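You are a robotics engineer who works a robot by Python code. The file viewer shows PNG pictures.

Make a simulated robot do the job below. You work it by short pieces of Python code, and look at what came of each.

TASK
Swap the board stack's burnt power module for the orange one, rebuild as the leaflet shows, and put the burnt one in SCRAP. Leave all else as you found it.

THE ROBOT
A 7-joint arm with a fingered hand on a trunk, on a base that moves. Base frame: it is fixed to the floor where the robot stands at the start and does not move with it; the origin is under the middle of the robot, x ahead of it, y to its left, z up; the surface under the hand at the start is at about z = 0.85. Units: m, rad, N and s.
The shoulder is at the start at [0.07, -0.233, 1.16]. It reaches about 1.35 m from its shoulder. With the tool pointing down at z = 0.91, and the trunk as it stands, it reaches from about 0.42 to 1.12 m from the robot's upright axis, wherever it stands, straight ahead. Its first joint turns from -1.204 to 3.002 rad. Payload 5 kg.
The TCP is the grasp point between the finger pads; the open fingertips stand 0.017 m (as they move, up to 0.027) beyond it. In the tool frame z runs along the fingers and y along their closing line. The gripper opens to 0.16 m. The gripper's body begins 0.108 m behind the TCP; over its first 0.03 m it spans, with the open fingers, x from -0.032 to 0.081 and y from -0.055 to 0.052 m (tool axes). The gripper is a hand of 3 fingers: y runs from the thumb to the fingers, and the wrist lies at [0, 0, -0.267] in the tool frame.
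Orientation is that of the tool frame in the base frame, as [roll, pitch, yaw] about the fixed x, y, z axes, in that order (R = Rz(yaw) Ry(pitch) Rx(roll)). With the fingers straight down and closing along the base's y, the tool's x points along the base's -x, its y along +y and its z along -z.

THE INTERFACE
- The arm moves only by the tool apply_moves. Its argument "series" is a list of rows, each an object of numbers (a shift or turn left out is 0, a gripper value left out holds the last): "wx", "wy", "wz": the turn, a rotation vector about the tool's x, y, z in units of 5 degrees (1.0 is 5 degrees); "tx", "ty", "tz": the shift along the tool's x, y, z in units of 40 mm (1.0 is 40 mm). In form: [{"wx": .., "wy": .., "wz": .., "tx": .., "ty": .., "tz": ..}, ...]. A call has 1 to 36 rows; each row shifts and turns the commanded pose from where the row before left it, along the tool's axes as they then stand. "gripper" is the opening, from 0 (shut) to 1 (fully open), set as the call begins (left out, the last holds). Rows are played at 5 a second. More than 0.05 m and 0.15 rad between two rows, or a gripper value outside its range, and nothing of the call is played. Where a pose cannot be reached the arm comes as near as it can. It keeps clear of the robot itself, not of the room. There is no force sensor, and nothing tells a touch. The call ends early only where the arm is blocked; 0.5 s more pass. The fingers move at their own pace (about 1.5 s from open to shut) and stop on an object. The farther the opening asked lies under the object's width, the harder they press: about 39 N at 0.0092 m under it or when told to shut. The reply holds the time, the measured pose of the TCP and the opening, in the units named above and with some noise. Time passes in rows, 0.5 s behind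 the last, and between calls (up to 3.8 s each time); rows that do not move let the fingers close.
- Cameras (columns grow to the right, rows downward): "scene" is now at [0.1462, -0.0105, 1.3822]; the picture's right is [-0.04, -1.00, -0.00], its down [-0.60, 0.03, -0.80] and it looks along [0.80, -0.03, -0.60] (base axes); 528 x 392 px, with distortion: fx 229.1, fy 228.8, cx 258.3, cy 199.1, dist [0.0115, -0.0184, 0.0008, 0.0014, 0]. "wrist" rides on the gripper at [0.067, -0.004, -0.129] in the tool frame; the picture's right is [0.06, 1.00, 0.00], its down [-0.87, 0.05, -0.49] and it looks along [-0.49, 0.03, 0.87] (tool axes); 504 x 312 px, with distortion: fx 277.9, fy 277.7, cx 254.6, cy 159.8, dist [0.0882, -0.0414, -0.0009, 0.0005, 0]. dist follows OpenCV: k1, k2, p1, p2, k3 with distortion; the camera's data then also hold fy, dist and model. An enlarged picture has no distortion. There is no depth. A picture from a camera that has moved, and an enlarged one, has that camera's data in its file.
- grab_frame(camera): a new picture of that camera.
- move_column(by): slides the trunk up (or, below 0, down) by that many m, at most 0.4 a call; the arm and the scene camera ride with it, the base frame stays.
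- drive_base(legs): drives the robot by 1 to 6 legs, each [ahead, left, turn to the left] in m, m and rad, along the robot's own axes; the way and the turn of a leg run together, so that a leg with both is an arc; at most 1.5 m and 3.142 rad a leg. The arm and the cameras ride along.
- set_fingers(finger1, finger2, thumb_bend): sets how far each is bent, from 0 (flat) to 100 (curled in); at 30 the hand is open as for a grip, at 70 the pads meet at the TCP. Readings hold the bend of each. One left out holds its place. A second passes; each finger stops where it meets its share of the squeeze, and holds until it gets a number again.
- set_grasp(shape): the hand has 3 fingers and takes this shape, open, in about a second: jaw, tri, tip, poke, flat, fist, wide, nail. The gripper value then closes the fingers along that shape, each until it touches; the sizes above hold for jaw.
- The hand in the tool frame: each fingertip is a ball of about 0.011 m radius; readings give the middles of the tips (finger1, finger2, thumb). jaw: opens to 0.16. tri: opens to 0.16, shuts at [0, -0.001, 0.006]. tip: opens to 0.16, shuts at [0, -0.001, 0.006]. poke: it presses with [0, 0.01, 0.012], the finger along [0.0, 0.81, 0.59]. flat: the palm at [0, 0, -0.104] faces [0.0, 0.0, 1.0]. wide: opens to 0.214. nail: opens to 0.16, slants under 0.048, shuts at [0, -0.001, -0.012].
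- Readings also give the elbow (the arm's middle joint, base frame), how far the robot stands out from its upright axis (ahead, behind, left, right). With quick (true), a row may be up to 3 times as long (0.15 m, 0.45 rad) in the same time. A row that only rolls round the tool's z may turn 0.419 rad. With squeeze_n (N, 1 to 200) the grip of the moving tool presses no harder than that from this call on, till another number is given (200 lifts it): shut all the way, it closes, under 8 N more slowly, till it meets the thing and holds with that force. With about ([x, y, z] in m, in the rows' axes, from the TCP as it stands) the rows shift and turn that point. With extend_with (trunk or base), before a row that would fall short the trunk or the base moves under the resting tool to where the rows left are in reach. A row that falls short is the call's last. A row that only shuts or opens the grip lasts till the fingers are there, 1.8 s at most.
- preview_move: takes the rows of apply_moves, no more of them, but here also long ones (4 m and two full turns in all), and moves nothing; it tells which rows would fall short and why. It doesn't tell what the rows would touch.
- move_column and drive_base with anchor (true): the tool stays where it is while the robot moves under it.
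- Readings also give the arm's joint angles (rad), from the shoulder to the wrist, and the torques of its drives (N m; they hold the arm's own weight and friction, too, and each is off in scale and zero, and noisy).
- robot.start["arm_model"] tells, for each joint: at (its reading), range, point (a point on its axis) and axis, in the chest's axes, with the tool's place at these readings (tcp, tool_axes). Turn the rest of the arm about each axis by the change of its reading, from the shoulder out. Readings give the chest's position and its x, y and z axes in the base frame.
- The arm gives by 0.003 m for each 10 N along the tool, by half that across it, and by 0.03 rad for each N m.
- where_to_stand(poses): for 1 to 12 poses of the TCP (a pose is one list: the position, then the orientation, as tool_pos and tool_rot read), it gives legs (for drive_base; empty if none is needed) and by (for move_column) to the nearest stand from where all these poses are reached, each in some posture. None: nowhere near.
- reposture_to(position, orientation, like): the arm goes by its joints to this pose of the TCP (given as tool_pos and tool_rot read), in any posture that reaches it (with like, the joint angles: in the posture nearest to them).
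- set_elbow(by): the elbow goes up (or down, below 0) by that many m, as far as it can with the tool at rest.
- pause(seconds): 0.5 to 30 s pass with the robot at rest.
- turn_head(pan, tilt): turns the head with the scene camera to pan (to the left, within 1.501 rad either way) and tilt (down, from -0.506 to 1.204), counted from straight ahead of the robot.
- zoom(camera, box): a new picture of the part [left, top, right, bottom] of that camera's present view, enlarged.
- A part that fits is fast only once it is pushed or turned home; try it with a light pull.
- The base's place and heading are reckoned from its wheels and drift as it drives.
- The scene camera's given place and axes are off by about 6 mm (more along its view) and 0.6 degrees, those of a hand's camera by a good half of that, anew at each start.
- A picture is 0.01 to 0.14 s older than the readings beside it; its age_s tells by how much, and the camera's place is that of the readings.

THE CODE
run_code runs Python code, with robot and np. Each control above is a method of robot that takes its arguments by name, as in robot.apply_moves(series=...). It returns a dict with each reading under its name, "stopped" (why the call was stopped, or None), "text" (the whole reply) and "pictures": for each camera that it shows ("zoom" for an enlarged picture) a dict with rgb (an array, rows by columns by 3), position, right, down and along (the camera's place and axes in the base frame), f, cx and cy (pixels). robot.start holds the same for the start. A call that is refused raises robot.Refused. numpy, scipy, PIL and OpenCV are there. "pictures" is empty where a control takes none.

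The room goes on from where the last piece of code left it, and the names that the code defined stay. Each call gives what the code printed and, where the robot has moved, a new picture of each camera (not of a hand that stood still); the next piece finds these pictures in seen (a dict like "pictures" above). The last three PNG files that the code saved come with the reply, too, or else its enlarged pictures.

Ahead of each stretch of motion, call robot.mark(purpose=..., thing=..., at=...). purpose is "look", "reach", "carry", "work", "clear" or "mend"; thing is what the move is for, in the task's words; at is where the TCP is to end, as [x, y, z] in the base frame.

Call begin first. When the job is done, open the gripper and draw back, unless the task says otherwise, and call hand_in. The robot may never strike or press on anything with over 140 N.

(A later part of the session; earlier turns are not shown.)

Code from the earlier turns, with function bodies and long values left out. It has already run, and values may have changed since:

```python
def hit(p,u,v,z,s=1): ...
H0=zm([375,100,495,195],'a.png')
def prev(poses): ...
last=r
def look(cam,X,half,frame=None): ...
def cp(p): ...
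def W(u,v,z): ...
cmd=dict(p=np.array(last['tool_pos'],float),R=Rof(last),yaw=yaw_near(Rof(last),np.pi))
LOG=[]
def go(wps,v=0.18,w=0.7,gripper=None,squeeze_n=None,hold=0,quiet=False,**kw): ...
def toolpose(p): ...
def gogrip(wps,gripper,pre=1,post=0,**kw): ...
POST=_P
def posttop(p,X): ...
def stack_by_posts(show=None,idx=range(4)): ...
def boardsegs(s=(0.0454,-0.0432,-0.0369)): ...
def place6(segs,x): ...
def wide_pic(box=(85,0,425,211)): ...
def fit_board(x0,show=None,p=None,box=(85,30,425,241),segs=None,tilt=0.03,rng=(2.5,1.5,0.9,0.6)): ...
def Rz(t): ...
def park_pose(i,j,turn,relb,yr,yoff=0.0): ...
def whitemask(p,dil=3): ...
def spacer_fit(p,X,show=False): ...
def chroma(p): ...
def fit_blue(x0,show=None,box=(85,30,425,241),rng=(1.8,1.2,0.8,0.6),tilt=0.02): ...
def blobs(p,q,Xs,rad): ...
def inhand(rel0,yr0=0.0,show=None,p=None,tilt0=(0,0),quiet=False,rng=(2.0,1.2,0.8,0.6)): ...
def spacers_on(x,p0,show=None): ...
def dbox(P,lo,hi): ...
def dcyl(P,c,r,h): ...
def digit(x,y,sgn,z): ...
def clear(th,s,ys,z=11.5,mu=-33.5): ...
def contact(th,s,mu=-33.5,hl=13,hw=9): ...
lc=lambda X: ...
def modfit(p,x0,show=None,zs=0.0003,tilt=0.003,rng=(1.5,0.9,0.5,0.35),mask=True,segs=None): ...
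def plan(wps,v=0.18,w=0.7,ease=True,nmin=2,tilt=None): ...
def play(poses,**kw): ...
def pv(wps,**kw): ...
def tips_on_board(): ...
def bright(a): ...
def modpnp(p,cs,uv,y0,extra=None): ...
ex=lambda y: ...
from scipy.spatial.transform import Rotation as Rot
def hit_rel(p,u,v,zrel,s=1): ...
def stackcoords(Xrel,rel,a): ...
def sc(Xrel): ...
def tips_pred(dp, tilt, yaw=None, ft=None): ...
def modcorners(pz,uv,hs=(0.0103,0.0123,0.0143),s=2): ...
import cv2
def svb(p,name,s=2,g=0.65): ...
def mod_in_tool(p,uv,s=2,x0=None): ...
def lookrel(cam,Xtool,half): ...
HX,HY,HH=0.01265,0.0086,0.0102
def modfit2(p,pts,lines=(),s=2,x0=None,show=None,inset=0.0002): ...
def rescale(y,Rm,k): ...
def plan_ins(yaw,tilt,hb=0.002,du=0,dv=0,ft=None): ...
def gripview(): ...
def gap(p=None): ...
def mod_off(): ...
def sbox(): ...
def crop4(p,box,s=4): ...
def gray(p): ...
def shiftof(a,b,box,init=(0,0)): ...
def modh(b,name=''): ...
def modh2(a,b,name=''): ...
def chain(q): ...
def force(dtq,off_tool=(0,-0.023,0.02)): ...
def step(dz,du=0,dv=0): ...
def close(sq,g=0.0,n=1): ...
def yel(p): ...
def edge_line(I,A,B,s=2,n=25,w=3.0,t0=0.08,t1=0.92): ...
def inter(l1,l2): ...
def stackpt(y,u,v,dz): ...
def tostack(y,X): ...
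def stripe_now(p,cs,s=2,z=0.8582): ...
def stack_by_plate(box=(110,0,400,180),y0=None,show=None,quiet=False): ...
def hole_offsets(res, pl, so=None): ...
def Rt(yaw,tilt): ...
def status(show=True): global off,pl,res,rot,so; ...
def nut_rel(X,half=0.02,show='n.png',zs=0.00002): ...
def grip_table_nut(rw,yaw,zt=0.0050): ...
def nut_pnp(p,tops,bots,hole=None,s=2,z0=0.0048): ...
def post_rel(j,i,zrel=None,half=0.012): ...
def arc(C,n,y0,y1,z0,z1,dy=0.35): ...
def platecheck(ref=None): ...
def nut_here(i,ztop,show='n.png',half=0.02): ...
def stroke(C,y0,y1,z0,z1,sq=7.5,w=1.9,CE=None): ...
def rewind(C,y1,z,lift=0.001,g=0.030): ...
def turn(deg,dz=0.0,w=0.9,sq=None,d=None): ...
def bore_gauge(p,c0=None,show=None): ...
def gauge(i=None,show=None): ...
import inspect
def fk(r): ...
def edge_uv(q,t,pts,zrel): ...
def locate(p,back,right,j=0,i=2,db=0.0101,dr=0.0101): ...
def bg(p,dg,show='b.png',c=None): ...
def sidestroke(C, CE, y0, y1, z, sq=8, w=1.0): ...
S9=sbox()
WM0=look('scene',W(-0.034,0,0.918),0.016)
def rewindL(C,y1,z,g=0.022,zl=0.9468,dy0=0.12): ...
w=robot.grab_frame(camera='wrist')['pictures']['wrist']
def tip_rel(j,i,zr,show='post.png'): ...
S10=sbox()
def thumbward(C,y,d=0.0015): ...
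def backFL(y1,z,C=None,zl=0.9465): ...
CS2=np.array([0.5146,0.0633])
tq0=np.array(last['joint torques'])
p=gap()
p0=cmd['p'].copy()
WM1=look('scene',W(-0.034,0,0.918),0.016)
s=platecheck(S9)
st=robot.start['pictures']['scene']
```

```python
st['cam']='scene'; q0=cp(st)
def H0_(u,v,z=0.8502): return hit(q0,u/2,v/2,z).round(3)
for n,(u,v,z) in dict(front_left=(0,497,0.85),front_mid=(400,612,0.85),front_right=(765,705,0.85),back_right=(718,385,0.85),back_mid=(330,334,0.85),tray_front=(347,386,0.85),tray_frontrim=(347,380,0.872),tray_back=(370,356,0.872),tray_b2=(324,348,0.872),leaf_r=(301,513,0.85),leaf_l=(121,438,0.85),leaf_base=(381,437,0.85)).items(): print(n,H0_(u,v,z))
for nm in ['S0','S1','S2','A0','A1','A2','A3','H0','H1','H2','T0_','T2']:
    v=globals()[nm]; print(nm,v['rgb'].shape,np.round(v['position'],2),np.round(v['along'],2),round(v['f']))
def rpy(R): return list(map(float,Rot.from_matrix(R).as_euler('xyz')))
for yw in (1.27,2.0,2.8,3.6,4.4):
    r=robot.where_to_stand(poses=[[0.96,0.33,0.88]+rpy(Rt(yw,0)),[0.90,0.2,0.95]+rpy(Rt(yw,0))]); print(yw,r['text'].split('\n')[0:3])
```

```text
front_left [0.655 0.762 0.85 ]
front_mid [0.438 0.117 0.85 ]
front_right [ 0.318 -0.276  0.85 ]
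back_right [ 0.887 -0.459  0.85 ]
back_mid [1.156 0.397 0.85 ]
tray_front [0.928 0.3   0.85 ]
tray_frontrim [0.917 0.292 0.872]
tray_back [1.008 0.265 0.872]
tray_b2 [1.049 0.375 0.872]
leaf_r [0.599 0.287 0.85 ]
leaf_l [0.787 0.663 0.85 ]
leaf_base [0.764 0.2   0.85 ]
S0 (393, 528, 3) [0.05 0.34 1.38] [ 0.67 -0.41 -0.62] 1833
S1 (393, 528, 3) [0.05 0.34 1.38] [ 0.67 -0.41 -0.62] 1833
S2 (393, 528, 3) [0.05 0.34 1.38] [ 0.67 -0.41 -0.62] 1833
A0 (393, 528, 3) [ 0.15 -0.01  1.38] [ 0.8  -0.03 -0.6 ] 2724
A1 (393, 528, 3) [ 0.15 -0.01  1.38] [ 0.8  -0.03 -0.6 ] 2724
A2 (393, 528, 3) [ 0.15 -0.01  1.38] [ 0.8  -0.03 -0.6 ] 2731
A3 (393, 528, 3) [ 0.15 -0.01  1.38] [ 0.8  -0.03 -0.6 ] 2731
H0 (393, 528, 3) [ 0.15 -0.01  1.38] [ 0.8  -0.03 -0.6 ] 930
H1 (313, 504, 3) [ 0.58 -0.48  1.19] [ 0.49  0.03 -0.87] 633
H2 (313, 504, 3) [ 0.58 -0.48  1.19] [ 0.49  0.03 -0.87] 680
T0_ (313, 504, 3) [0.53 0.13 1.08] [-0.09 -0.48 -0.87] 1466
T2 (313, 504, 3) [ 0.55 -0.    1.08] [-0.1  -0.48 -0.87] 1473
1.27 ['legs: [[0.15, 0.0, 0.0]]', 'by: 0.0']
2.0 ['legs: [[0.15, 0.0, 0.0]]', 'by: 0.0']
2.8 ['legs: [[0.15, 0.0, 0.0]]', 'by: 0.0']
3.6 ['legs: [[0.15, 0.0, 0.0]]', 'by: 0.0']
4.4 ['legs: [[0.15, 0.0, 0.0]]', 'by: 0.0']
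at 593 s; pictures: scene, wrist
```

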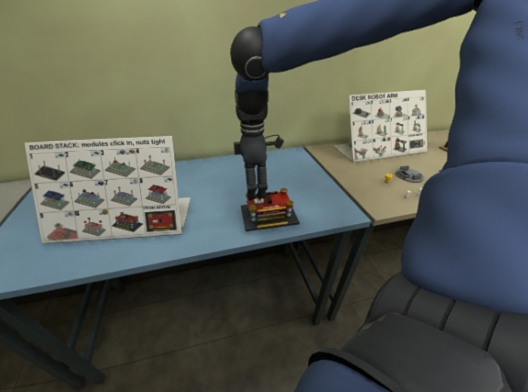

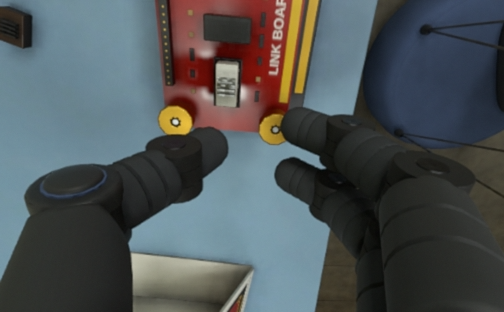

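```python
for l in LOG:
    tp=np.array(l['tool_pos'])
    if 215<l['t']<365:
        ft=np.array(l['fingertips'])
        print(l['t'],tp,l['shape'],'g',l['grip_width'],(ft[:,1]*1000).round(0),(ft[:,2]*1000).round(0),l['bend'])
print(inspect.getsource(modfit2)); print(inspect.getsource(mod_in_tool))
```

```text
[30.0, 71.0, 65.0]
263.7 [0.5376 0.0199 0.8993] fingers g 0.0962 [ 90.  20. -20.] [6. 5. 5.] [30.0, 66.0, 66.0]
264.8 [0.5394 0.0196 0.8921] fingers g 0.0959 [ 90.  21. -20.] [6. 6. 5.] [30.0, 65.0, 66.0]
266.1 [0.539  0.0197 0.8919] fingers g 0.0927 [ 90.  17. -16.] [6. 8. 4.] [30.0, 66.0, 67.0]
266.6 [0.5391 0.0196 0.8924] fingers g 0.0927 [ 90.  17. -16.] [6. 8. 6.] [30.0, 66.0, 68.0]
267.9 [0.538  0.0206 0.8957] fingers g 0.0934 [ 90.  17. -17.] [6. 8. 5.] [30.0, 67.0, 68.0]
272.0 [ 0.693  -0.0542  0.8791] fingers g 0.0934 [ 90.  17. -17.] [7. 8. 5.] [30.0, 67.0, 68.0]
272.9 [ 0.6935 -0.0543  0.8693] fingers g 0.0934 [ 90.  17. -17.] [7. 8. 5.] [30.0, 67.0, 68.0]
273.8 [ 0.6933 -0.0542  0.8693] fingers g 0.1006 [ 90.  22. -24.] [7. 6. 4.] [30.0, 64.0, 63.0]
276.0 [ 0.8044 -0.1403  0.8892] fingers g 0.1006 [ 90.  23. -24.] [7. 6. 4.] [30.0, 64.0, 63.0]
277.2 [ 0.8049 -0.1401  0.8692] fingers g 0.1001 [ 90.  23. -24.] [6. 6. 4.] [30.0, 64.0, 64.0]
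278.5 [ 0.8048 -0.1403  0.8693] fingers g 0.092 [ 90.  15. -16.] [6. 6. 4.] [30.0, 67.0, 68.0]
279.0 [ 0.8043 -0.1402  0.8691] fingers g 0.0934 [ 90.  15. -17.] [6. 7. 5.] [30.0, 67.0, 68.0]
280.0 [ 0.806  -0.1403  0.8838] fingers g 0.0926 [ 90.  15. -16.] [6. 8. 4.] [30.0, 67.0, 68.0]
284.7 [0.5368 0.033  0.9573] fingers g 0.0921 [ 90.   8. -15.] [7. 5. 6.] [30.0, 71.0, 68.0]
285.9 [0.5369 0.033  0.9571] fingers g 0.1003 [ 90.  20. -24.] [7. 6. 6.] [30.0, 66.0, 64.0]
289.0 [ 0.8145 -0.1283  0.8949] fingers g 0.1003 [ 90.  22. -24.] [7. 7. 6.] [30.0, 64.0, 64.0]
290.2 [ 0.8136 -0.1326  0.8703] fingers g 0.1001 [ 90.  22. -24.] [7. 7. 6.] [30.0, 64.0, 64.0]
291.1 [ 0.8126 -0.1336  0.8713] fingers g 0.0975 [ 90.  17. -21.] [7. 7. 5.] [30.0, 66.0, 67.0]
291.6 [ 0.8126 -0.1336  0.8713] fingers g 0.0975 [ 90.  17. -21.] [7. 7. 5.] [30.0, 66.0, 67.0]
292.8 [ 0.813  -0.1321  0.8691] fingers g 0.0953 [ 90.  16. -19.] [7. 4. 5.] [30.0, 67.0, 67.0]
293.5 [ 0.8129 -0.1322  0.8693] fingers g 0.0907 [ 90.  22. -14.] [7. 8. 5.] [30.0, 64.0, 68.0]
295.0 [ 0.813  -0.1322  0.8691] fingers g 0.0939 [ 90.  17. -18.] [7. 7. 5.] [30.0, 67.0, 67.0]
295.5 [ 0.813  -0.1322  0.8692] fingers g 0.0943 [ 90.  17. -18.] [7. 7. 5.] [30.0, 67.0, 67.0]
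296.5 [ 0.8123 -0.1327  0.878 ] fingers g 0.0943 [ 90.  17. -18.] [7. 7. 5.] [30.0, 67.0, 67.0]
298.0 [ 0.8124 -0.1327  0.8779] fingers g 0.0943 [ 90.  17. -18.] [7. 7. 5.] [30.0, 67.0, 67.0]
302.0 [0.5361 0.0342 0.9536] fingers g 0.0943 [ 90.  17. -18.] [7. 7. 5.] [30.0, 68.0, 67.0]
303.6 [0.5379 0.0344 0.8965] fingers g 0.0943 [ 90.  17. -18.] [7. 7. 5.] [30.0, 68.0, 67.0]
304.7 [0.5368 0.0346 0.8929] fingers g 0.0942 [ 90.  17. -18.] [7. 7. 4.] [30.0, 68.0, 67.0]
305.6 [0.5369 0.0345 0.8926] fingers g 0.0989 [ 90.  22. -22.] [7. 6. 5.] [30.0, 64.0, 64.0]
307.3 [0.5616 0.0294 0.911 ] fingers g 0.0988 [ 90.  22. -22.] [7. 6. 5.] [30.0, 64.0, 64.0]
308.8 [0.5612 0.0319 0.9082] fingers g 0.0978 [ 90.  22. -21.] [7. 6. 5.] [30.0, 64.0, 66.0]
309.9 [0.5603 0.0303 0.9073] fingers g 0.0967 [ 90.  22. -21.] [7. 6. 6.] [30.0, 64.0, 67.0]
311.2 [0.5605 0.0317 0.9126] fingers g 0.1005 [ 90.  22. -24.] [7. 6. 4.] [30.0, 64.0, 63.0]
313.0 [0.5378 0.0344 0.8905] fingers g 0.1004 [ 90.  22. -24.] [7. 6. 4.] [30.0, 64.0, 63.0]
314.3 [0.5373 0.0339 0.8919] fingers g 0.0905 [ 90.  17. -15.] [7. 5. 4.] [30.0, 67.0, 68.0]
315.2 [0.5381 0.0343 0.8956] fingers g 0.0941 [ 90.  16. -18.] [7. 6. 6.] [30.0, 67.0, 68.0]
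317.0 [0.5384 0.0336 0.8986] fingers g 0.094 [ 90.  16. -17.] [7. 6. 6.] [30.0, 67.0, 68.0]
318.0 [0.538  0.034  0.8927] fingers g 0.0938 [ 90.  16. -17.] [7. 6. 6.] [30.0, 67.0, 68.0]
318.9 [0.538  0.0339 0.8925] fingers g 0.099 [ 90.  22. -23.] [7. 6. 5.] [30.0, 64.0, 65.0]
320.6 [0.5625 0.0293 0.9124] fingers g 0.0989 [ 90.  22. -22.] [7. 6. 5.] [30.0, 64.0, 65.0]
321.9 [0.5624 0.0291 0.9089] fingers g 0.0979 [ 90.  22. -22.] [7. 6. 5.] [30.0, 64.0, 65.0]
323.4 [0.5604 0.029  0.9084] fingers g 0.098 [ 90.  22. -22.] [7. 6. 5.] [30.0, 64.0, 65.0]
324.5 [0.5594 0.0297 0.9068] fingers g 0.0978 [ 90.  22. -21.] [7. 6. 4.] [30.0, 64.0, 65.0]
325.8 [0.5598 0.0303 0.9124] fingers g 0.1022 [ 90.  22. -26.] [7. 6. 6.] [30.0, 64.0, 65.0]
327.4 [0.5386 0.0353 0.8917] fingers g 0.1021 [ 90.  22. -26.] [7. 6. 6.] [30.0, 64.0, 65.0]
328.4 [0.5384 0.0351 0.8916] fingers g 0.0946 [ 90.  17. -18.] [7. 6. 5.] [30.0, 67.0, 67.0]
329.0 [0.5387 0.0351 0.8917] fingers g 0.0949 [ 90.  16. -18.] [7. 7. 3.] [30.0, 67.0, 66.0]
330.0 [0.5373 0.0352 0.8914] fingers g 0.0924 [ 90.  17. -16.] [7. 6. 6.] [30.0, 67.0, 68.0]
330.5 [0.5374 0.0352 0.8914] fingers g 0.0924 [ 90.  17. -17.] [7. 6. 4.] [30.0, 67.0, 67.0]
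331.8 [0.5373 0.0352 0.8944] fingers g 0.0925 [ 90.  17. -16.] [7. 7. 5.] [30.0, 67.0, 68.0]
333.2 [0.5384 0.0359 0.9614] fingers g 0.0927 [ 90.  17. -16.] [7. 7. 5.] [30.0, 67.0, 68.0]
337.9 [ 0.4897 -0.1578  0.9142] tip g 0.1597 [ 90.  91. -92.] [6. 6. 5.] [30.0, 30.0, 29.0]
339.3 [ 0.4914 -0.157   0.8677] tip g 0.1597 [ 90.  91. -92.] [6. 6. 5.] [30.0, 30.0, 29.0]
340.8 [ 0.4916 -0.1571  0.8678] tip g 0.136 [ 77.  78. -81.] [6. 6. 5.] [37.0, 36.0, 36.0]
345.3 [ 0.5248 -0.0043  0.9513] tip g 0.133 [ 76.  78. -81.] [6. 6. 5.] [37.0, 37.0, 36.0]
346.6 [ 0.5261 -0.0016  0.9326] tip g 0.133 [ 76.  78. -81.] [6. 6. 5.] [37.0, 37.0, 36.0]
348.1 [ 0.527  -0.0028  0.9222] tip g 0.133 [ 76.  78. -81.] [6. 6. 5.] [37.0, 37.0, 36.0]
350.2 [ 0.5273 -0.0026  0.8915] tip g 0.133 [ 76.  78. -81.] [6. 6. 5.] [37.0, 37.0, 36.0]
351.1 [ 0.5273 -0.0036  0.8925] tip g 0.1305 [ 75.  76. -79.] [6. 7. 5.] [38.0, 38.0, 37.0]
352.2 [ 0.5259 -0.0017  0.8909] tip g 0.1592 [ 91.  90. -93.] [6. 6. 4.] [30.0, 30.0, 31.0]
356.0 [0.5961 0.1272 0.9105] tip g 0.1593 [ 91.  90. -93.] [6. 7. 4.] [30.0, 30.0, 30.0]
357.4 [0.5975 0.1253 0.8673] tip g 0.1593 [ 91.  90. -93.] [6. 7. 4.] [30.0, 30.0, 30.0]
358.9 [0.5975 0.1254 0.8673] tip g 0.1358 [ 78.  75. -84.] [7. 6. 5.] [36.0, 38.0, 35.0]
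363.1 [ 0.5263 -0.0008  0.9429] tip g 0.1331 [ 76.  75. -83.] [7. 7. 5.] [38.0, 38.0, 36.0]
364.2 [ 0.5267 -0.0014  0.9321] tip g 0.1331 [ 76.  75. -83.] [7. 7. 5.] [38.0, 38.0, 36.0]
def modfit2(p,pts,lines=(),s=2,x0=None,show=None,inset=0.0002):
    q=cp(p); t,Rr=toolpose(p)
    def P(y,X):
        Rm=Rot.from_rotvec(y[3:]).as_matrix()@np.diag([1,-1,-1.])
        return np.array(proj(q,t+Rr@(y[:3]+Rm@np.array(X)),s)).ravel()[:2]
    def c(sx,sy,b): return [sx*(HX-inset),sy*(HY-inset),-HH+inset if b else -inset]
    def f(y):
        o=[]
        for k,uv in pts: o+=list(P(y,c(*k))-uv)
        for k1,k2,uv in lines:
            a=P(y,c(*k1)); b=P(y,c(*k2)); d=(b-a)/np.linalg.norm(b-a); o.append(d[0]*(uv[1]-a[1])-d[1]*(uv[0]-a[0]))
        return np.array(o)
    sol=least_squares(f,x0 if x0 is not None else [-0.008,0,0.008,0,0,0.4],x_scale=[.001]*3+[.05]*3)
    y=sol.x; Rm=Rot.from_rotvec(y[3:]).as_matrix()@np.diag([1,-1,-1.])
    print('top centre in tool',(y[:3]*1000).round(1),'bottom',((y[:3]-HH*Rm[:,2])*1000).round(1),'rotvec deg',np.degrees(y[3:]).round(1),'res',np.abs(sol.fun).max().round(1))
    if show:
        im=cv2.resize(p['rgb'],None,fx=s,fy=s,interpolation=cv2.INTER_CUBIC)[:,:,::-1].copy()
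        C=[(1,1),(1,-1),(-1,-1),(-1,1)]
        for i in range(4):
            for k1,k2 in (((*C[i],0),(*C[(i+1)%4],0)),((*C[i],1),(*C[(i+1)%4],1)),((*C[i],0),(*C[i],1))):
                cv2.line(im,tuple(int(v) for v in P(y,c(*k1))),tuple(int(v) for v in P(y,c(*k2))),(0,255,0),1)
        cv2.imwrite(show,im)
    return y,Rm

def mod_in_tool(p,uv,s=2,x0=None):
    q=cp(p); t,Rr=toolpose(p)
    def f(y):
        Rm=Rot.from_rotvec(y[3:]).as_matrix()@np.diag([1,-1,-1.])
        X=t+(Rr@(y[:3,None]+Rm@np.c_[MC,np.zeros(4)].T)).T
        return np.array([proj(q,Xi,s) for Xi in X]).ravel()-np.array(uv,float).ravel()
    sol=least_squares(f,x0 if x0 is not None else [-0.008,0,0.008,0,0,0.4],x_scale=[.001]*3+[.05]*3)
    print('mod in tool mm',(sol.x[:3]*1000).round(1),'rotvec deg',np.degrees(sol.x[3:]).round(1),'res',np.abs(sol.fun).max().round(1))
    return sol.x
at 593 s; pictures: none, as the robot has not moved
```

```python
bx,by,bh=last['robot x, y, heading']
def rot2(a): return np.array([[np.cos(a),-np.sin(a)],[np.sin(a),np.cos(a)]])
def tryleg(a,l,tau,yawT=2.9):
    nb=np.array([bx,by])+rot2(bh+tau/2)@np.array([a,l]); nh=bh+tau
    T=lambda X:np.r_[np.array([bx,by])+rot2(bh-nh)@(np.array(X[:2])-nb),X[2]]
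    tcp=nb+rot2(tau)@(cmd['p'][:2]-[bx,by])
    clear=(np.array([0.438,0.117])-nb)@np.array([0.949,-0.314])-0.28
    way=[([0.6956,-0.048,0.90],4.03),([0.6956,-0.048,0.868],4.03),([0.70,-0.04,0.92],4.03),([0.86,0.08,0.95],3.8),([0.94,0.22,0.95],3.4),([0.985,0.34,0.94],yawT),([0.985,0.34,0.872],yawT),([1.0,0.38,0.872],yawT)]
    r=prev([(T(X),Rt(y-tau,0)) for X,y in way])
    print((a,l,tau),'base',nb.round(3),'tcp after',tcp.round(3),'clear %.3f'%clear,'|',r['text'].replace('\n',' ')[:300])
for leg in ((0.17,0,0),(0.17,-0.06,0),(0.16,-0.11,0),(0.20,-0.03,0),(0.17,-0.10,0.10)):
    tryleg(*leg)
```

```text
(0.17, 0, 0) base [0.082 0.4  ] tcp after [0.696 0.064] clear 0.147 | would fall short: row 6, 7, 8 (row 6: joint 1, 2, 5 at its end (1 is at the shoulder); short by 0.117 m and 0.436 rad; another posture of the arm reaches the last pose; with extend_with the robot looks for a place from which the rows are in reach) fingertips at the last pose, as now bent (base frame
(0.17, -0.06, 0) base [0.086 0.34 ] tcp after [0.7   0.004] clear 0.124 | would fall short: row 5, 6, 7, 8 (row 5: joint 1, 2, 5 at its end (1 is at the shoulder); short by 0.032 m and 0.07 rad; another posture of the arm reaches the last pose; with extend_with the robot looks for a place from which the rows are in reach) fingertips at the last pose, as now bent (base fra
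(0.16, -0.11, 0) base [0.079 0.289] tcp after [ 0.694 -0.047] clear 0.114 | would fall short: row 5, 6, 7, 8 (row 5: joint 1, 2, 5 at its end (1 is at the shoulder); short by 0.077 m and 0.192 rad; another posture of the arm reaches the last pose; with extend_with the robot looks for a place from which the rows are in reach) fingertips at the last pose, as now bent (base fr
(0.2, -0.03, 0) base [0.114 0.372] tcp after [0.728 0.036] clear 0.108 | would fall short: row 6, 7, 8 (row 6: joint 1, 2, 5 at its end (1 is at the shoulder); short by 0.117 m and 0.436 rad; another posture of the arm reaches the last pose; with extend_with the robot looks for a place from which the rows are in reach) fingertips at the last pose, as now bent (base frame
(0.17, -0.1, 0.1) base [0.093 0.309] tcp after [0.738 0.036] clear 0.108 | would fall short: row 6, 7, 8 (row 6: joint 1, 2, 5 at its end (1 is at the shoulder); short by 0.104 m and 0.401 rad; another posture of the arm reaches the last pose; with extend_with the robot looks for a place from which the rows are in reach) fingertips at the last pose, as now bent (base frame
at 593 s; pictures: scene, wrist
```

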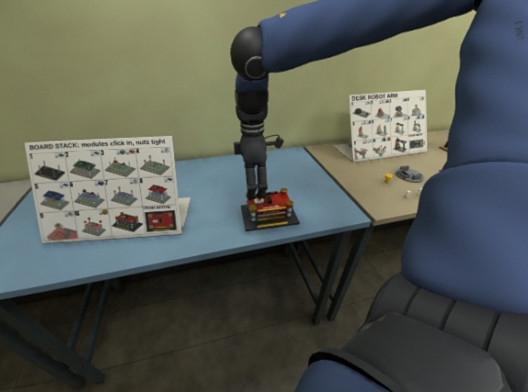

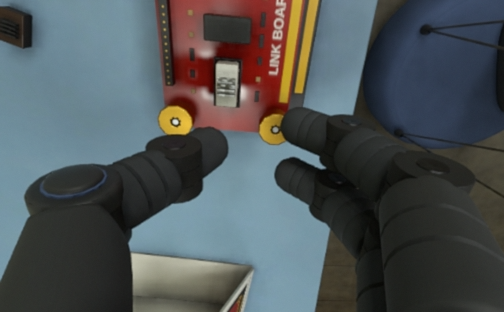

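```python
pb=look('wrist',np.array([0.6956,-0.048,0.858]),0.03)
if pb is not None: svb(pb,'z0.png',2)
robot.mark(purpose='reach',thing='burnt power module',at=[0.6956,-0.048,0.869])
r=go([(np.array([0.62,-0.005,0.972]),4.2,0.18,0),(np.array([0.688,-0.044,0.935]),4.05,0.16,0),(np.array([0.6956,-0.048,0.895]),4.03,0.1,0)],v=0.18,gripper=0.030/0.16,squeeze_n=30)
pb=look('wrist',np.array([0.6956,-0.048,0.858]),0.02); svb(pb,'z.png',2,0.55)
print(HX,HY,HH)
```

```text
t 595.5 stop None pos [0.6975, -0.0461, 0.8997] err mm [1.9 1.9 4.7] mrad [ 1. -2.  4.] grip 0.0295 yaw 4.030
   q [-0.78, 2.302, 0.555, 1.765, -1.112, 0.408, -0.058] tq [33.46, 22.76, 12.26, -7.67, -0.08, -0.16, -0.25]
   tips [[0.0149, 0.0259, 0.0069], [-0.0151, 0.0254, 0.0077], [-0.0007, -0.0271, 0.0054]] [62.0, 62.0, 63.0]
0.01265 0.0086 0.0102
at 596 s; pictures: scene, wrist, z0.png, z.png
```

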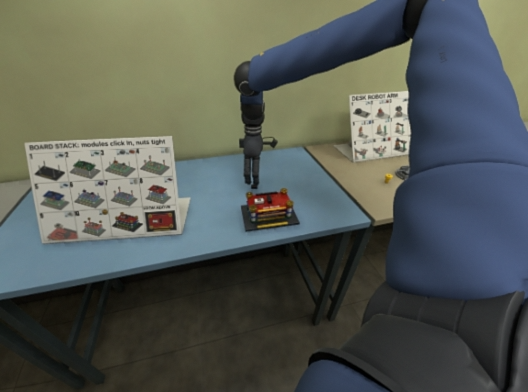

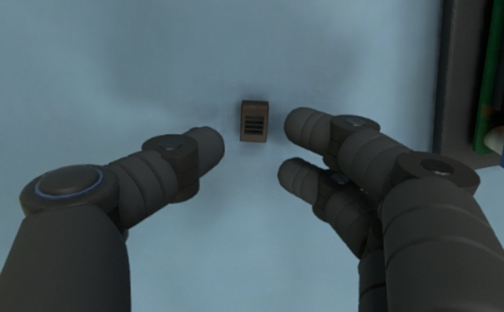

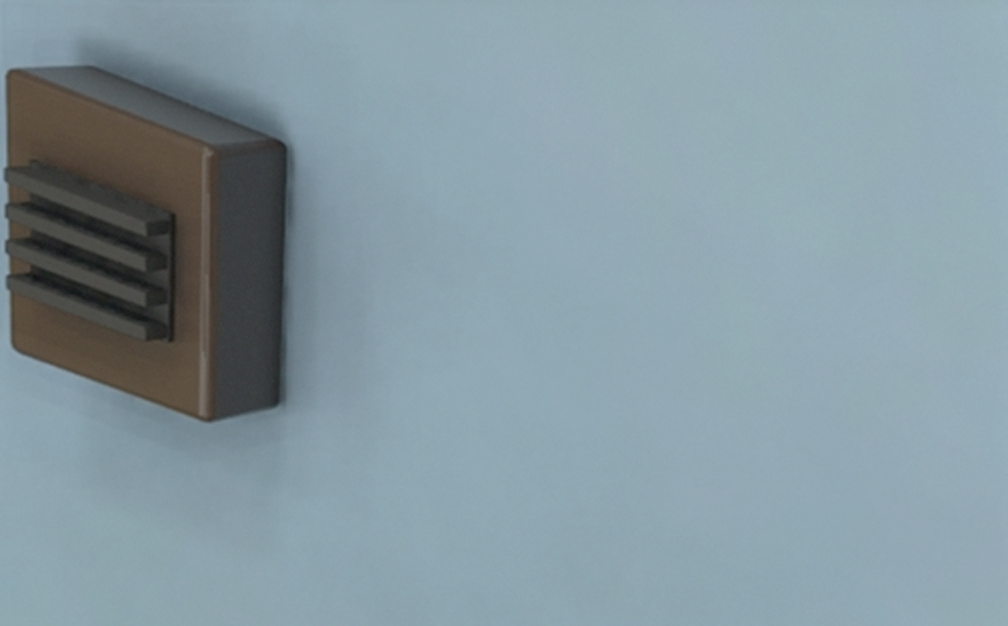

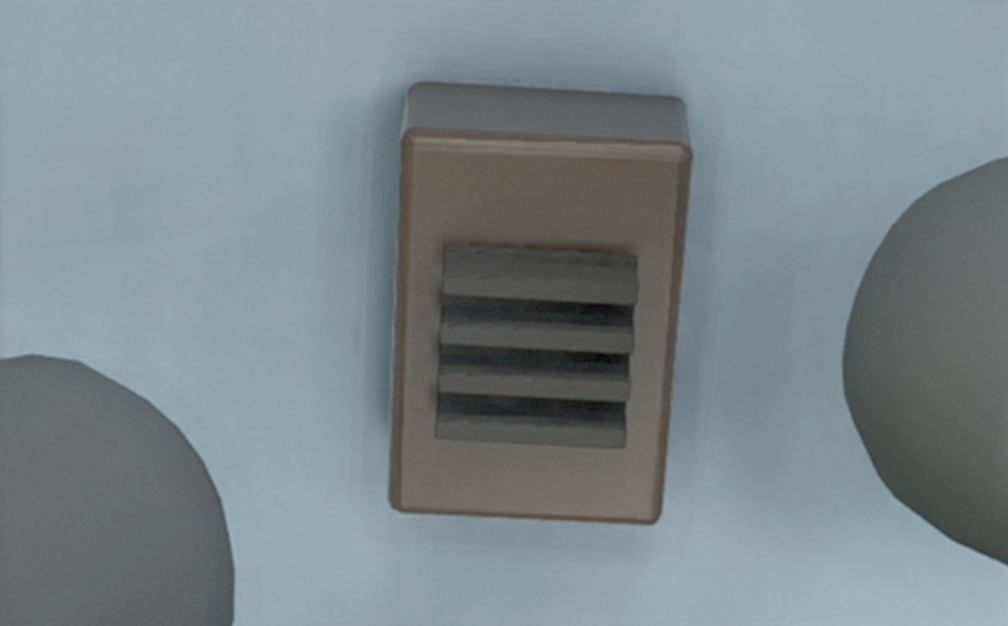

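```python
t,Rr=toolpose(pb); print(t)
zt=0.8997*0.5+t[2]*0.5
Cs=np.array([hit(cp(pb),u/2,v/2,t[2]-(zt-0.8600))-t for u,v in ((401,129),(694,144),(661,525),(389,511))])
Ct=(Rr.T@Cs.T).T*1000; print(Ct.round(2),Ct.mean(0).round(2))
ax=(Ct[0]+Ct[1]-Ct[2]-Ct[3])/2; print('long axis in tool deg',np.degrees(np.arctan2(ax[1],ax[0])),np.linalg.norm(ax))
```

```text
[ 0.6952 -0.0459  0.9012]
[[ 14.05  -8.56  40.41]
 [ 14.25   9.32  40.39]
 [-11.59   9.48  40.47]
 [-11.73  -8.32  40.48]] [ 1.25  0.48 40.44]
long axis in tool deg -0.4422656651721277 25.8090053111665
at 596 s; pictures: none, as the robot has not moved
```

```python
tq0=np.array(last['joint torques'])
yaw=4.035
pt=cmd['p']+cmd['R']@np.array([0.00125,0.0005,0]); pt[2]=0.8656
r=go([(pt+[0,0,0.010],yaw,0.08,0),(pt,yaw,0.04,0)],v=0.08)
print('F',force(np.array(last['joint torques'])-tq0,(0,0,0.01)).round(1))
pg=gap(); svb(pg,'z.png',2,0.55)
r=close(5,g=0.0115/0.16,n=2)
p=gap(); svb(p,'g.png',2,0.55)
```

```text
t 596.6 stop None pos [0.6953, -0.0466, 0.869] err mm [0.9 2.1 3.4] mrad [ 1. -2. -1.] grip 0.0295 yaw 4.035
   q [-0.817, 2.297, 0.548, 1.772, -1.077, 0.377, -0.047] tq [35.13, 22.35, 12.63, -7.1, -0.08, -0.13, -0.2]
   tips [[0.0149, 0.0259, 0.0069], [-0.0151, 0.0254, 0.0077], [-0.0007, -0.0271, 0.0054]] [62.0, 62.0, 63.0]
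F [-0.  -0.3  1.6]
t 597.9 stop None pos [0.6955, -0.0465, 0.8693] err mm [1.1 2.2 3.7] mrad [ 1. -2. -1.] grip 0.0142 yaw 4.035
   q [-0.815, 2.297, 0.548, 1.772, -1.077, 0.377, -0.045] tq [34.16, 22.36, 12.3, -7.28, -0.2, -0.07, -0.16]
   tips [[0.0152, 0.0167, 0.0055], [-0.0154, 0.0161, 0.0055], [-0.0001, -0.0184, 0.0047]] [67.0, 67.0, 66.0]
at 598 s; pictures: scene, wrist, z.png, g.png
```

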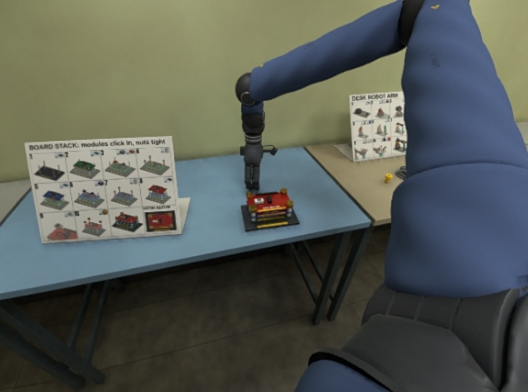

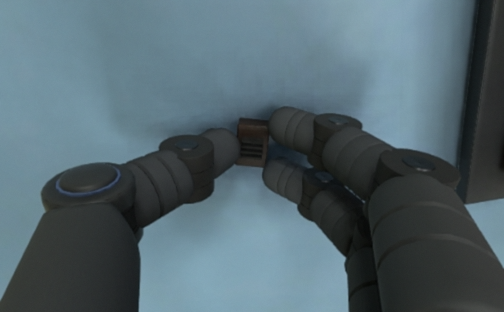

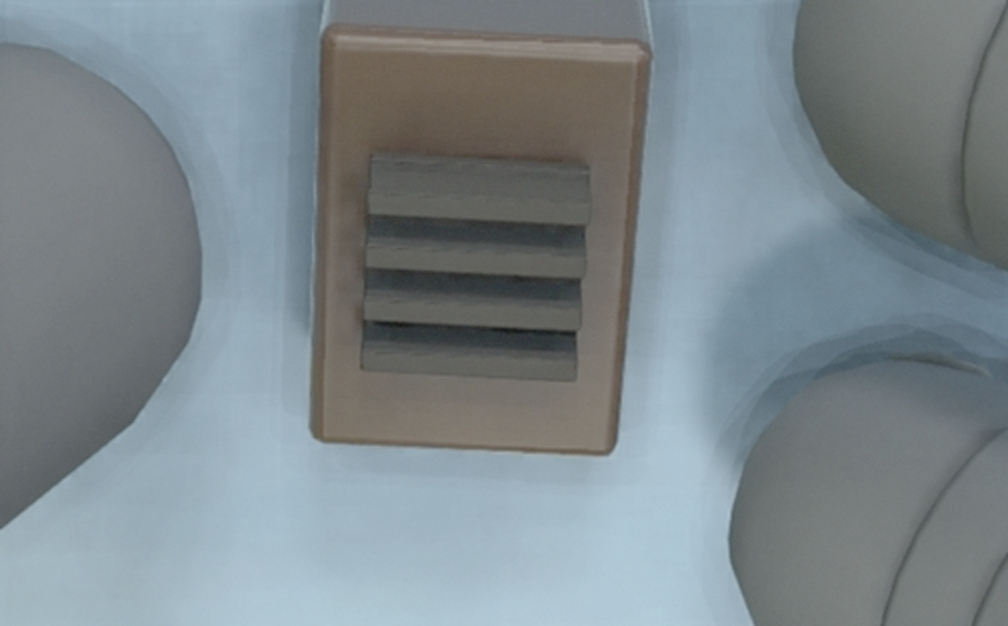

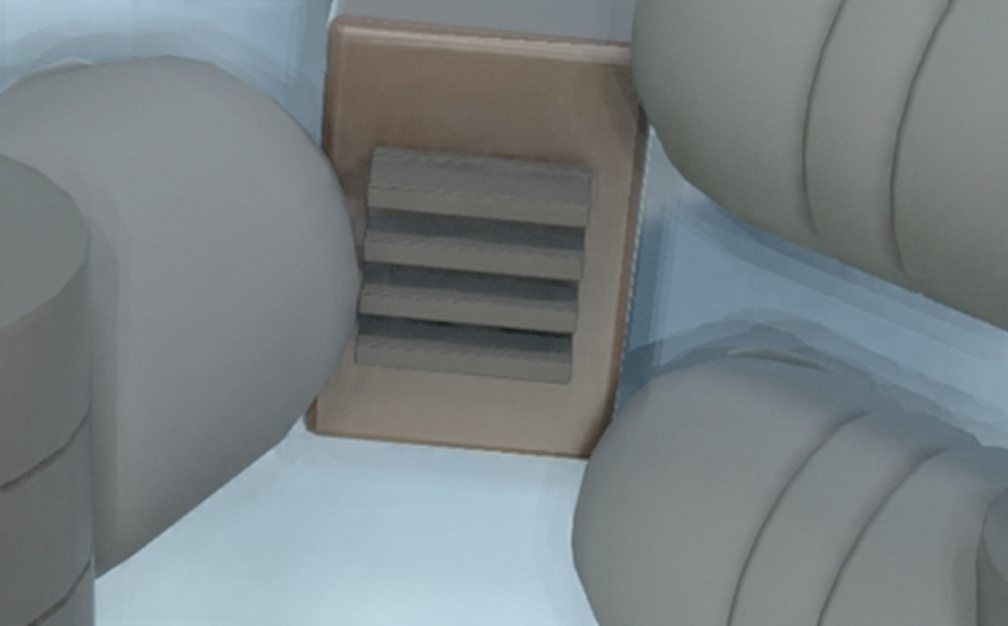

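```python
robot.mark(purpose='carry',thing='burnt power module',at=[0.98,0.34,0.875])
GA=p
r=go([(pt+[0,0,0.012],yaw,0.04,0)],v=0.04)
p=gap(); svb(p,'g.png',2,0.55)
print(shiftof(GA,p,(190,75,285,185)))
```

```text
t 598.9 stop None pos [0.696, -0.0469, 0.8826] err mm [1.6 1.8 5. ] mrad [ 1. -2. -1.] grip 0.0138 yaw 4.035
   q [-0.799, 2.3, 0.546, 1.77, -1.087, 0.391, -0.049] tq [34.52, 23.38, 12.22, -7.52, -0.24, 0.0, -0.24]
   tips [[0.0152, 0.0167, 0.0055], [-0.0151, 0.0172, 0.006], [-0.0001, -0.0184, 0.0047]] [67.0, 67.0, 66.0]
[ 0.4271 -0.0248]
at 599 s; pictures: scene, wrist, g.png
```

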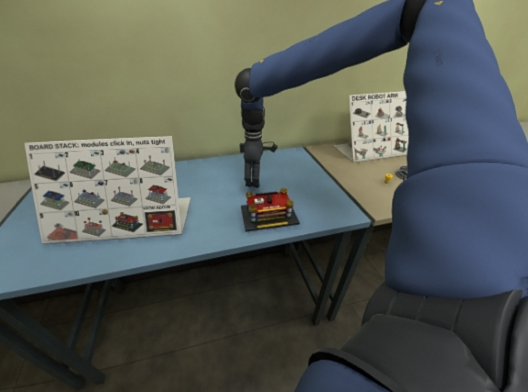

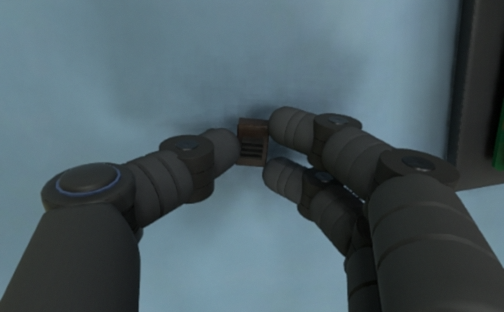

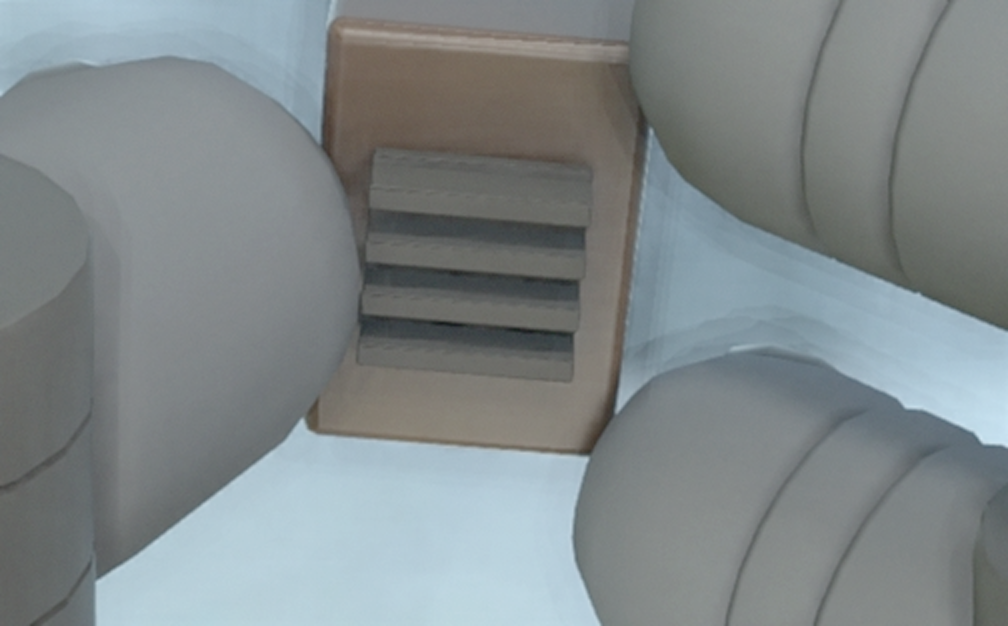

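```python
def arcpos(a,l,tau,f):
    # constant twist
    th=tau*f
    if abs(tau)<1e-6: d=np.array([a,l])*f
    else: d=np.array([[np.sin(th),-(1-np.cos(th))],[1-np.cos(th),np.sin(th)]])@np.array([a,l])/tau
    return np.array([bx,by])+rot2(bh)@d, bh+th
def tryarc(a,l,tau,P0,yawT):
    nb,nh=arcpos(a,l,tau,1)
    T=lambda X:np.r_[np.array([bx,by])+rot2(bh-nh)@(np.array(X[:2])-nb),X[2]]
    path=[arcpos(a,l,tau,f)[0]+rot2(tau*f)@(np.array(P0[:2])-[bx,by]) for f in np.linspace(0,1,11)]
    dl=min(np.linalg.norm(x-[0.69,0.24]) for x in path)
    clear=(np.array([0.438,0.117])-nb)@np.array([0.949,-0.314])-0.28
    way=[(P0,yawT-tau)]+[(T(X),yawT-tau) for X in ([0.975,0.33,0.94],[0.985,0.34,0.872],[1.0,0.39,0.872])]
    r=prev([(X,Rt(y,0)) for X,y in way])
    print((a,l,tau),'base',nb.round(3),'tcp after',path[-1].round(3),'leaflet %.2f'%dl,'clear %.3f'%clear,'|',r['text'].split('\n')[0][:200])
for leg in ((0.17,-0.04,0.38),(0.17,-0.08,0.42),(0.16,-0.10,0.45),(0.15,-0.12,0.48)):
    tryarc(*leg,[0.705,-0.06,0.95],4.39)
```

```text
(0.17, -0.04, 0.38) base [0.086 0.393] tcp after [0.988 0.271] leaflet 0.23 clear 0.141 | every row is in reach
(0.17, -0.08, 0.42) base [0.096 0.358] tcp after [1.003 0.273] leaflet 0.23 clear 0.120 | every row is in reach
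(0.16, -0.1, 0.45) base [0.093 0.339] tcp after [1.001 0.281] leaflet 0.23 clear 0.117 | every row is in reach
(0.15, -0.12, 0.48) base [0.09 0.32] tcp after [1.    0.289] leaflet 0.23 clear 0.114 | every row is in reach
at 599 s; pictures: scene, wrist
```

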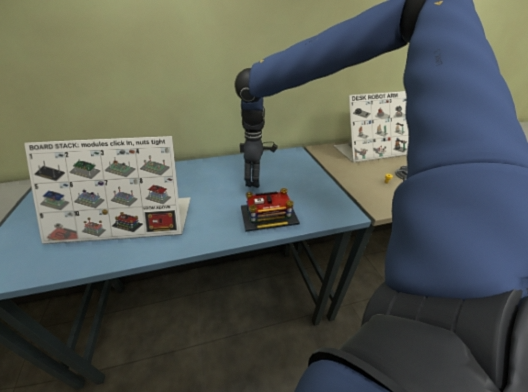

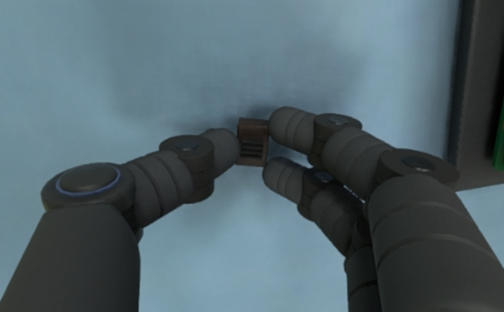

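```python
tryarc(0.155,-0.025,0.38,[pt[0],pt[1],0.955],4.39)
r=go([(np.r_[pt[:2],0.955],4.01,0.12,0)],v=0.12)
p=gap(); sh=shiftof(GA,p,(190,75,285,185)); print(sh)
assert np.abs(sh).max()<3
S_before=sbox()
r=robot.drive_base(legs=[[0.155,-0.025,0.38]]); print(r['text'])
last=r; LOG.append({k:v for k,v in r.items() if k not in('pictures','text')})
p=gap(); print(shiftof(GA,p,(190,75,285,185)))
w=robot.grab_frame(camera='wrist')['pictures']['wrist']; w['cam']='wrist'; svb(w,'w.png',2,0.8)
```

```text
(0.155, -0.025, 0.38) base [0.067 0.403] tcp after [0.956 0.288] leaflet 0.20 clear 0.162 | every row is in reach
t 600.4 stop None pos [0.697, -0.0459, 0.9606] err mm [2.6 2.8 5.6] mrad [-0. -3.  1.] grip 0.0138 yaw 4.010
   q [-0.703, 2.318, 0.562, 1.751, -1.178, 0.475, -0.065] tq [33.76, 23.49, 11.9, -8.16, -0.32, -0.13, -0.18]
   tips [[0.0152, 0.0167, 0.0055], [-0.0151, 0.0172, 0.006], [-0.0001, -0.0184, 0.0047]] [67.0, 67.0, 66.0]
[-3.5964  0.025 ]
Traceback (most recent call last):
  File "code265", line 5, in <module>
    assert np.abs(sh).max()<3
           ^^^^^^^^^^^^^^^^^^
AssertionError
at 600 s; pictures: scene, wrist, 1459_zoom.png
```

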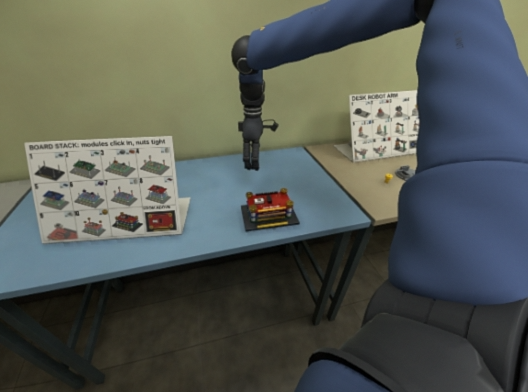

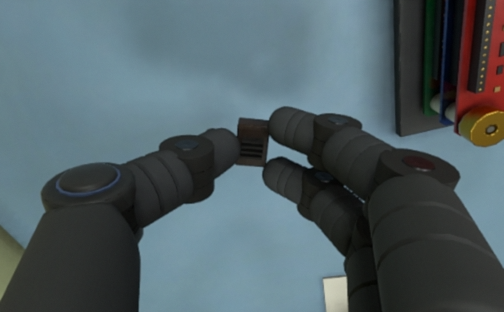

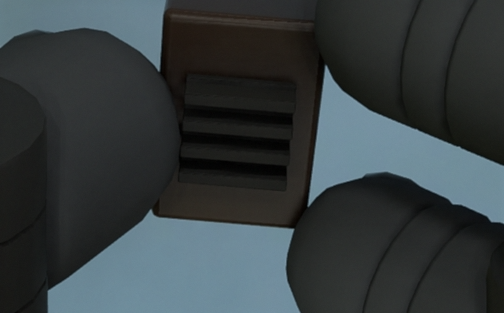

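```python
def nrm(x):
    g=np.log(x['rgb'].astype(float).mean(2)+8); g=cv2.GaussianBlur(g,(0,0),1.0); return g-cv2.GaussianBlur(g,(0,0),6)
def creep(a,b):
    A=nrm(a).astype(np.float32); B=nrm(b).astype(np.float32)
    res=cv2.matchTemplate(B[50:215,150:325],A[65:200,170:305],cv2.TM_CCOEFF_NORMED); _,m,_,loc=cv2.minMaxLoc(res)
    return loc[0]-20,loc[1]-15,round(m,2)
print(creep(GA,p))
svb(p,'g.png',2,0.45)
S_before=sbox(); svb(S_before,'s.png',2,0.7)
```

```text
(0, 0, 0.93)
at 600 s; pictures: g.png, s.png
```

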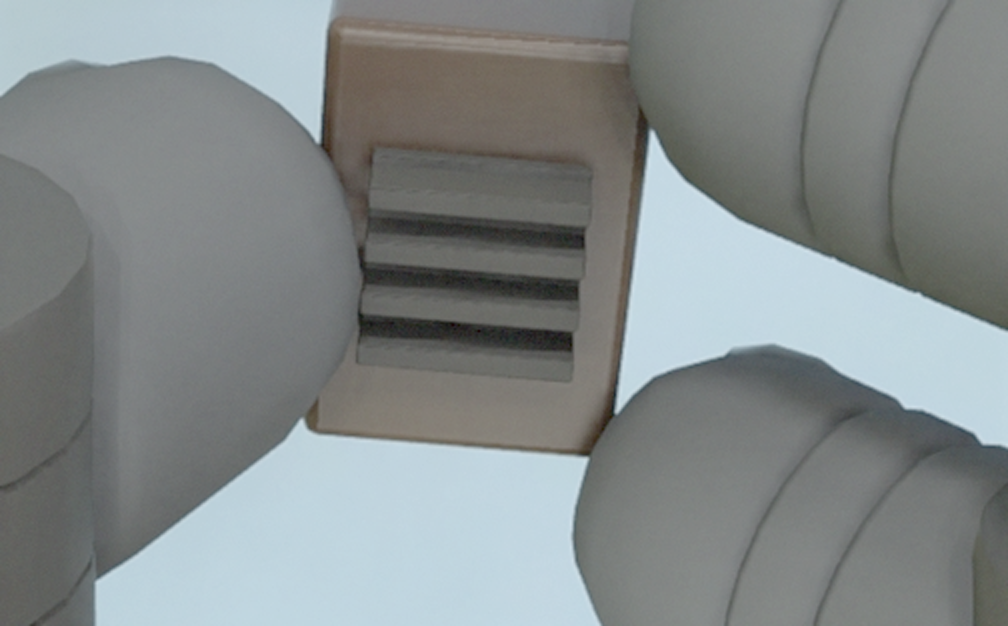

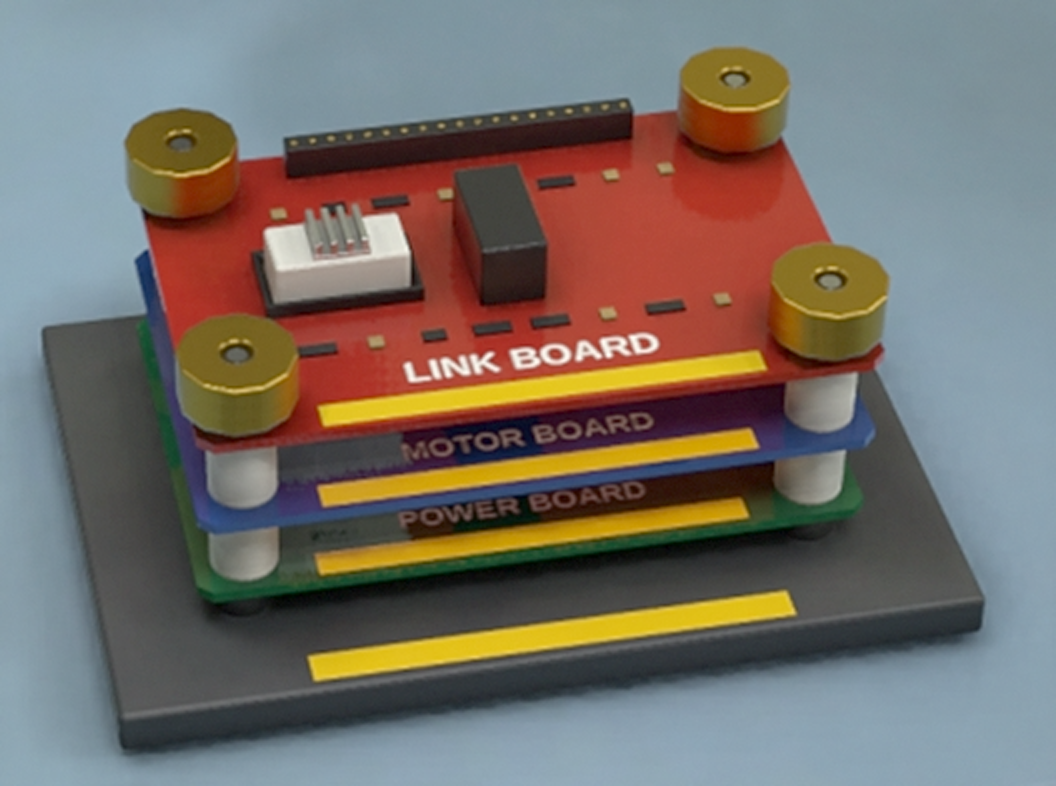

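```python
b0=np.array(last['robot x, y, heading'])
r=robot.drive_base(legs=[[0.155,-0.025,0.38]]); print(r['text'])
last=r; LOG.append({k:v for k,v in r.items() if k not in('pictures','text')})
b1=np.array(r['robot x, y, heading']); dh=b1[2]-b0[2]
cmd['p']=np.r_[b1[:2]+rot2(dh)@(cmd['p'][:2]-b0[:2]),cmd['p'][2]]; cmd['yaw']=cmd['yaw']+dh; cmd['R']=Rt(cmd['yaw'],0)
print(cmd['p'],cmd['yaw'])
p=gap(); print(creep(GA,p))
w=robot.grab_frame(camera='wrist')['pictures']['wrist']; w['cam']='wrist'; svb(w,'w.png',2,0.8)
```

```text
t: 602.6
tool_pos: [0.953, 0.2834, 0.9597]
tool_rot: [-3.137, 0.002, -1.899]
grip_width: 0.0138
shape: tip
bend: [67.0, 67.0, 66.0]
fingertips: [[0.0152, 0.0167, 0.0055], [-0.0154, 0.016, 0.0057], [-0.0001, -0.0184, 0.0047]]
joint angles: [-0.702, 2.316, 0.562, 1.754, -1.178, 0.475, -0.063]
joint torques: [32.41, 25.31, 12.59, -8.84, -0.08, -0.1, -0.21]
elbow: [0.653, -0.0142, 1.4419]
trunk travel left (down, up): [-0.55, 0.39]
robot x, y, heading: [0.068, 0.4042, 0.443]
stands out: [0.811, 0.28, 0.28, 0.741]
chest position: [0.0735, 0.4005, 1.1596]
chest axes: [[0.903, 0.4297, -0.0036], [-0.4297, 0.903, 0.0051], [0.0055, -0.0031, 1.0]]
head pan, tilt: [-0.618, 0.658]
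[0.9554 0.2823 0.955 ] 4.382
(0, 1, 0.87)
at 603 s; pictures: scene, wrist, w.png
```

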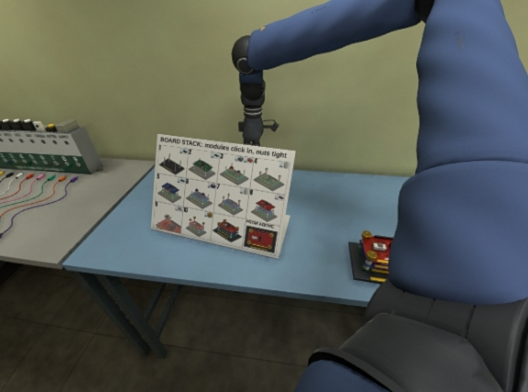

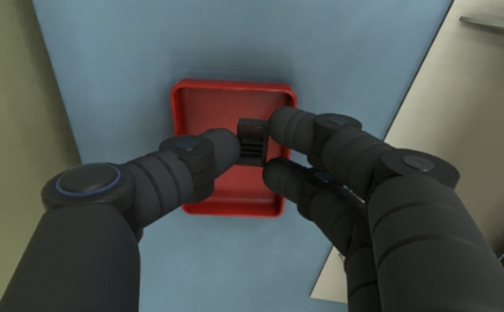

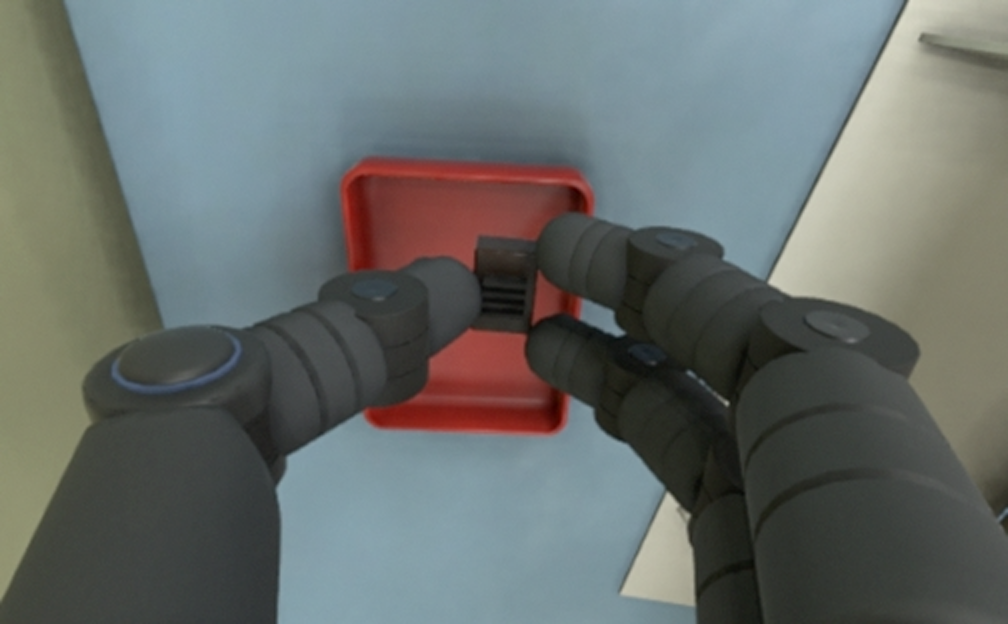

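```python
t,Rr=toolpose(w); q=cp(w); print(t)
for z in (0.870,0.875):
    P=np.array([hit(q,u/2,v/2,z) for u,v in ((340,165),(595,178),(565,436),(366,429))])
    print(z,P.round(3),P.mean(0).round(4),'sides',[round(float(np.linalg.norm(P[i]-P[(i+1)%4])),3) for i in range(4)],'in tool',(Rr.T@(P.mean(0)-t)*1000).round(1),'ang',np.arctan2(*(P[2]+P[3]-P[0]-P[1])[1::-1]))
# inner floor edge at the far end, outer foot at the near end
print('far floor',hit(q,465/2,406/2,0.853).round(4),'far rim',hit(q,465/2,428/2,0.872).round(4),'near foot',hit(q,470/2,160/2,0.8502).round(4))
crop=st['rgb'][165:205,145:205]; cv2.imwrite('z.png',cv2.resize(crop,None,fx=16,fy=16,interpolation=cv2.INTER_CUBIC)[:,:,::-1])
import glob,os
print(sorted(glob.glob('*.png'),key=os.path.getmtime)[:60])
svb(H0,'z1.png',2,0.8)
```

```text
[0.9521 0.2833 0.9606]
0.87 [[1.012 0.251 0.87 ]
 [0.916 0.282 0.87 ]
 [0.956 0.409 0.87 ]
 [1.053 0.378 0.87 ]] [0.9841 0.3298 0.87  ] sides [0.101, 0.133, 0.102, 0.134] in tool [-54.3 -15.   90.7] ang 1.2602129797258539
0.875 [[1.01  0.25  0.875]
 [0.916 0.28  0.875]
 [0.955 0.405 0.875]
 [1.05  0.374 0.875]] [0.9829 0.3273 0.875 ] sides [0.099, 0.13, 0.1, 0.131] in tool [-51.5 -14.7  85.7] ang 1.2602129797258537
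far floor [1.005  0.3895 0.853 ] far rim [1.0034 0.389  0.872 ] near foot [0.9642 0.2662 0.8502]
['leaf.png', 'stack.png', 'tray.png', 'c.png', 'a.png', 'w0.png', 'k.png', 'm.png', 'g0.png', 'g1.png', 'g2.png', 't.png', 'n0.png', 'posts.png', 'w1.png', 'w2.png', 'r.png', 'n2.png', 'r1.png', 'n1.png', 'r2.png', 'old.png', 'bg0.png', 'bg.png', 'cmp.png', 's1.png', 'n.png', 'post.png', 'b.png', 'b0.png', 'b3.png', 's0.png', 'z0.png', 'g.png', 's.png', 'w.png', 'z.png']
at 603 s; pictures: z.png, z1.png
```

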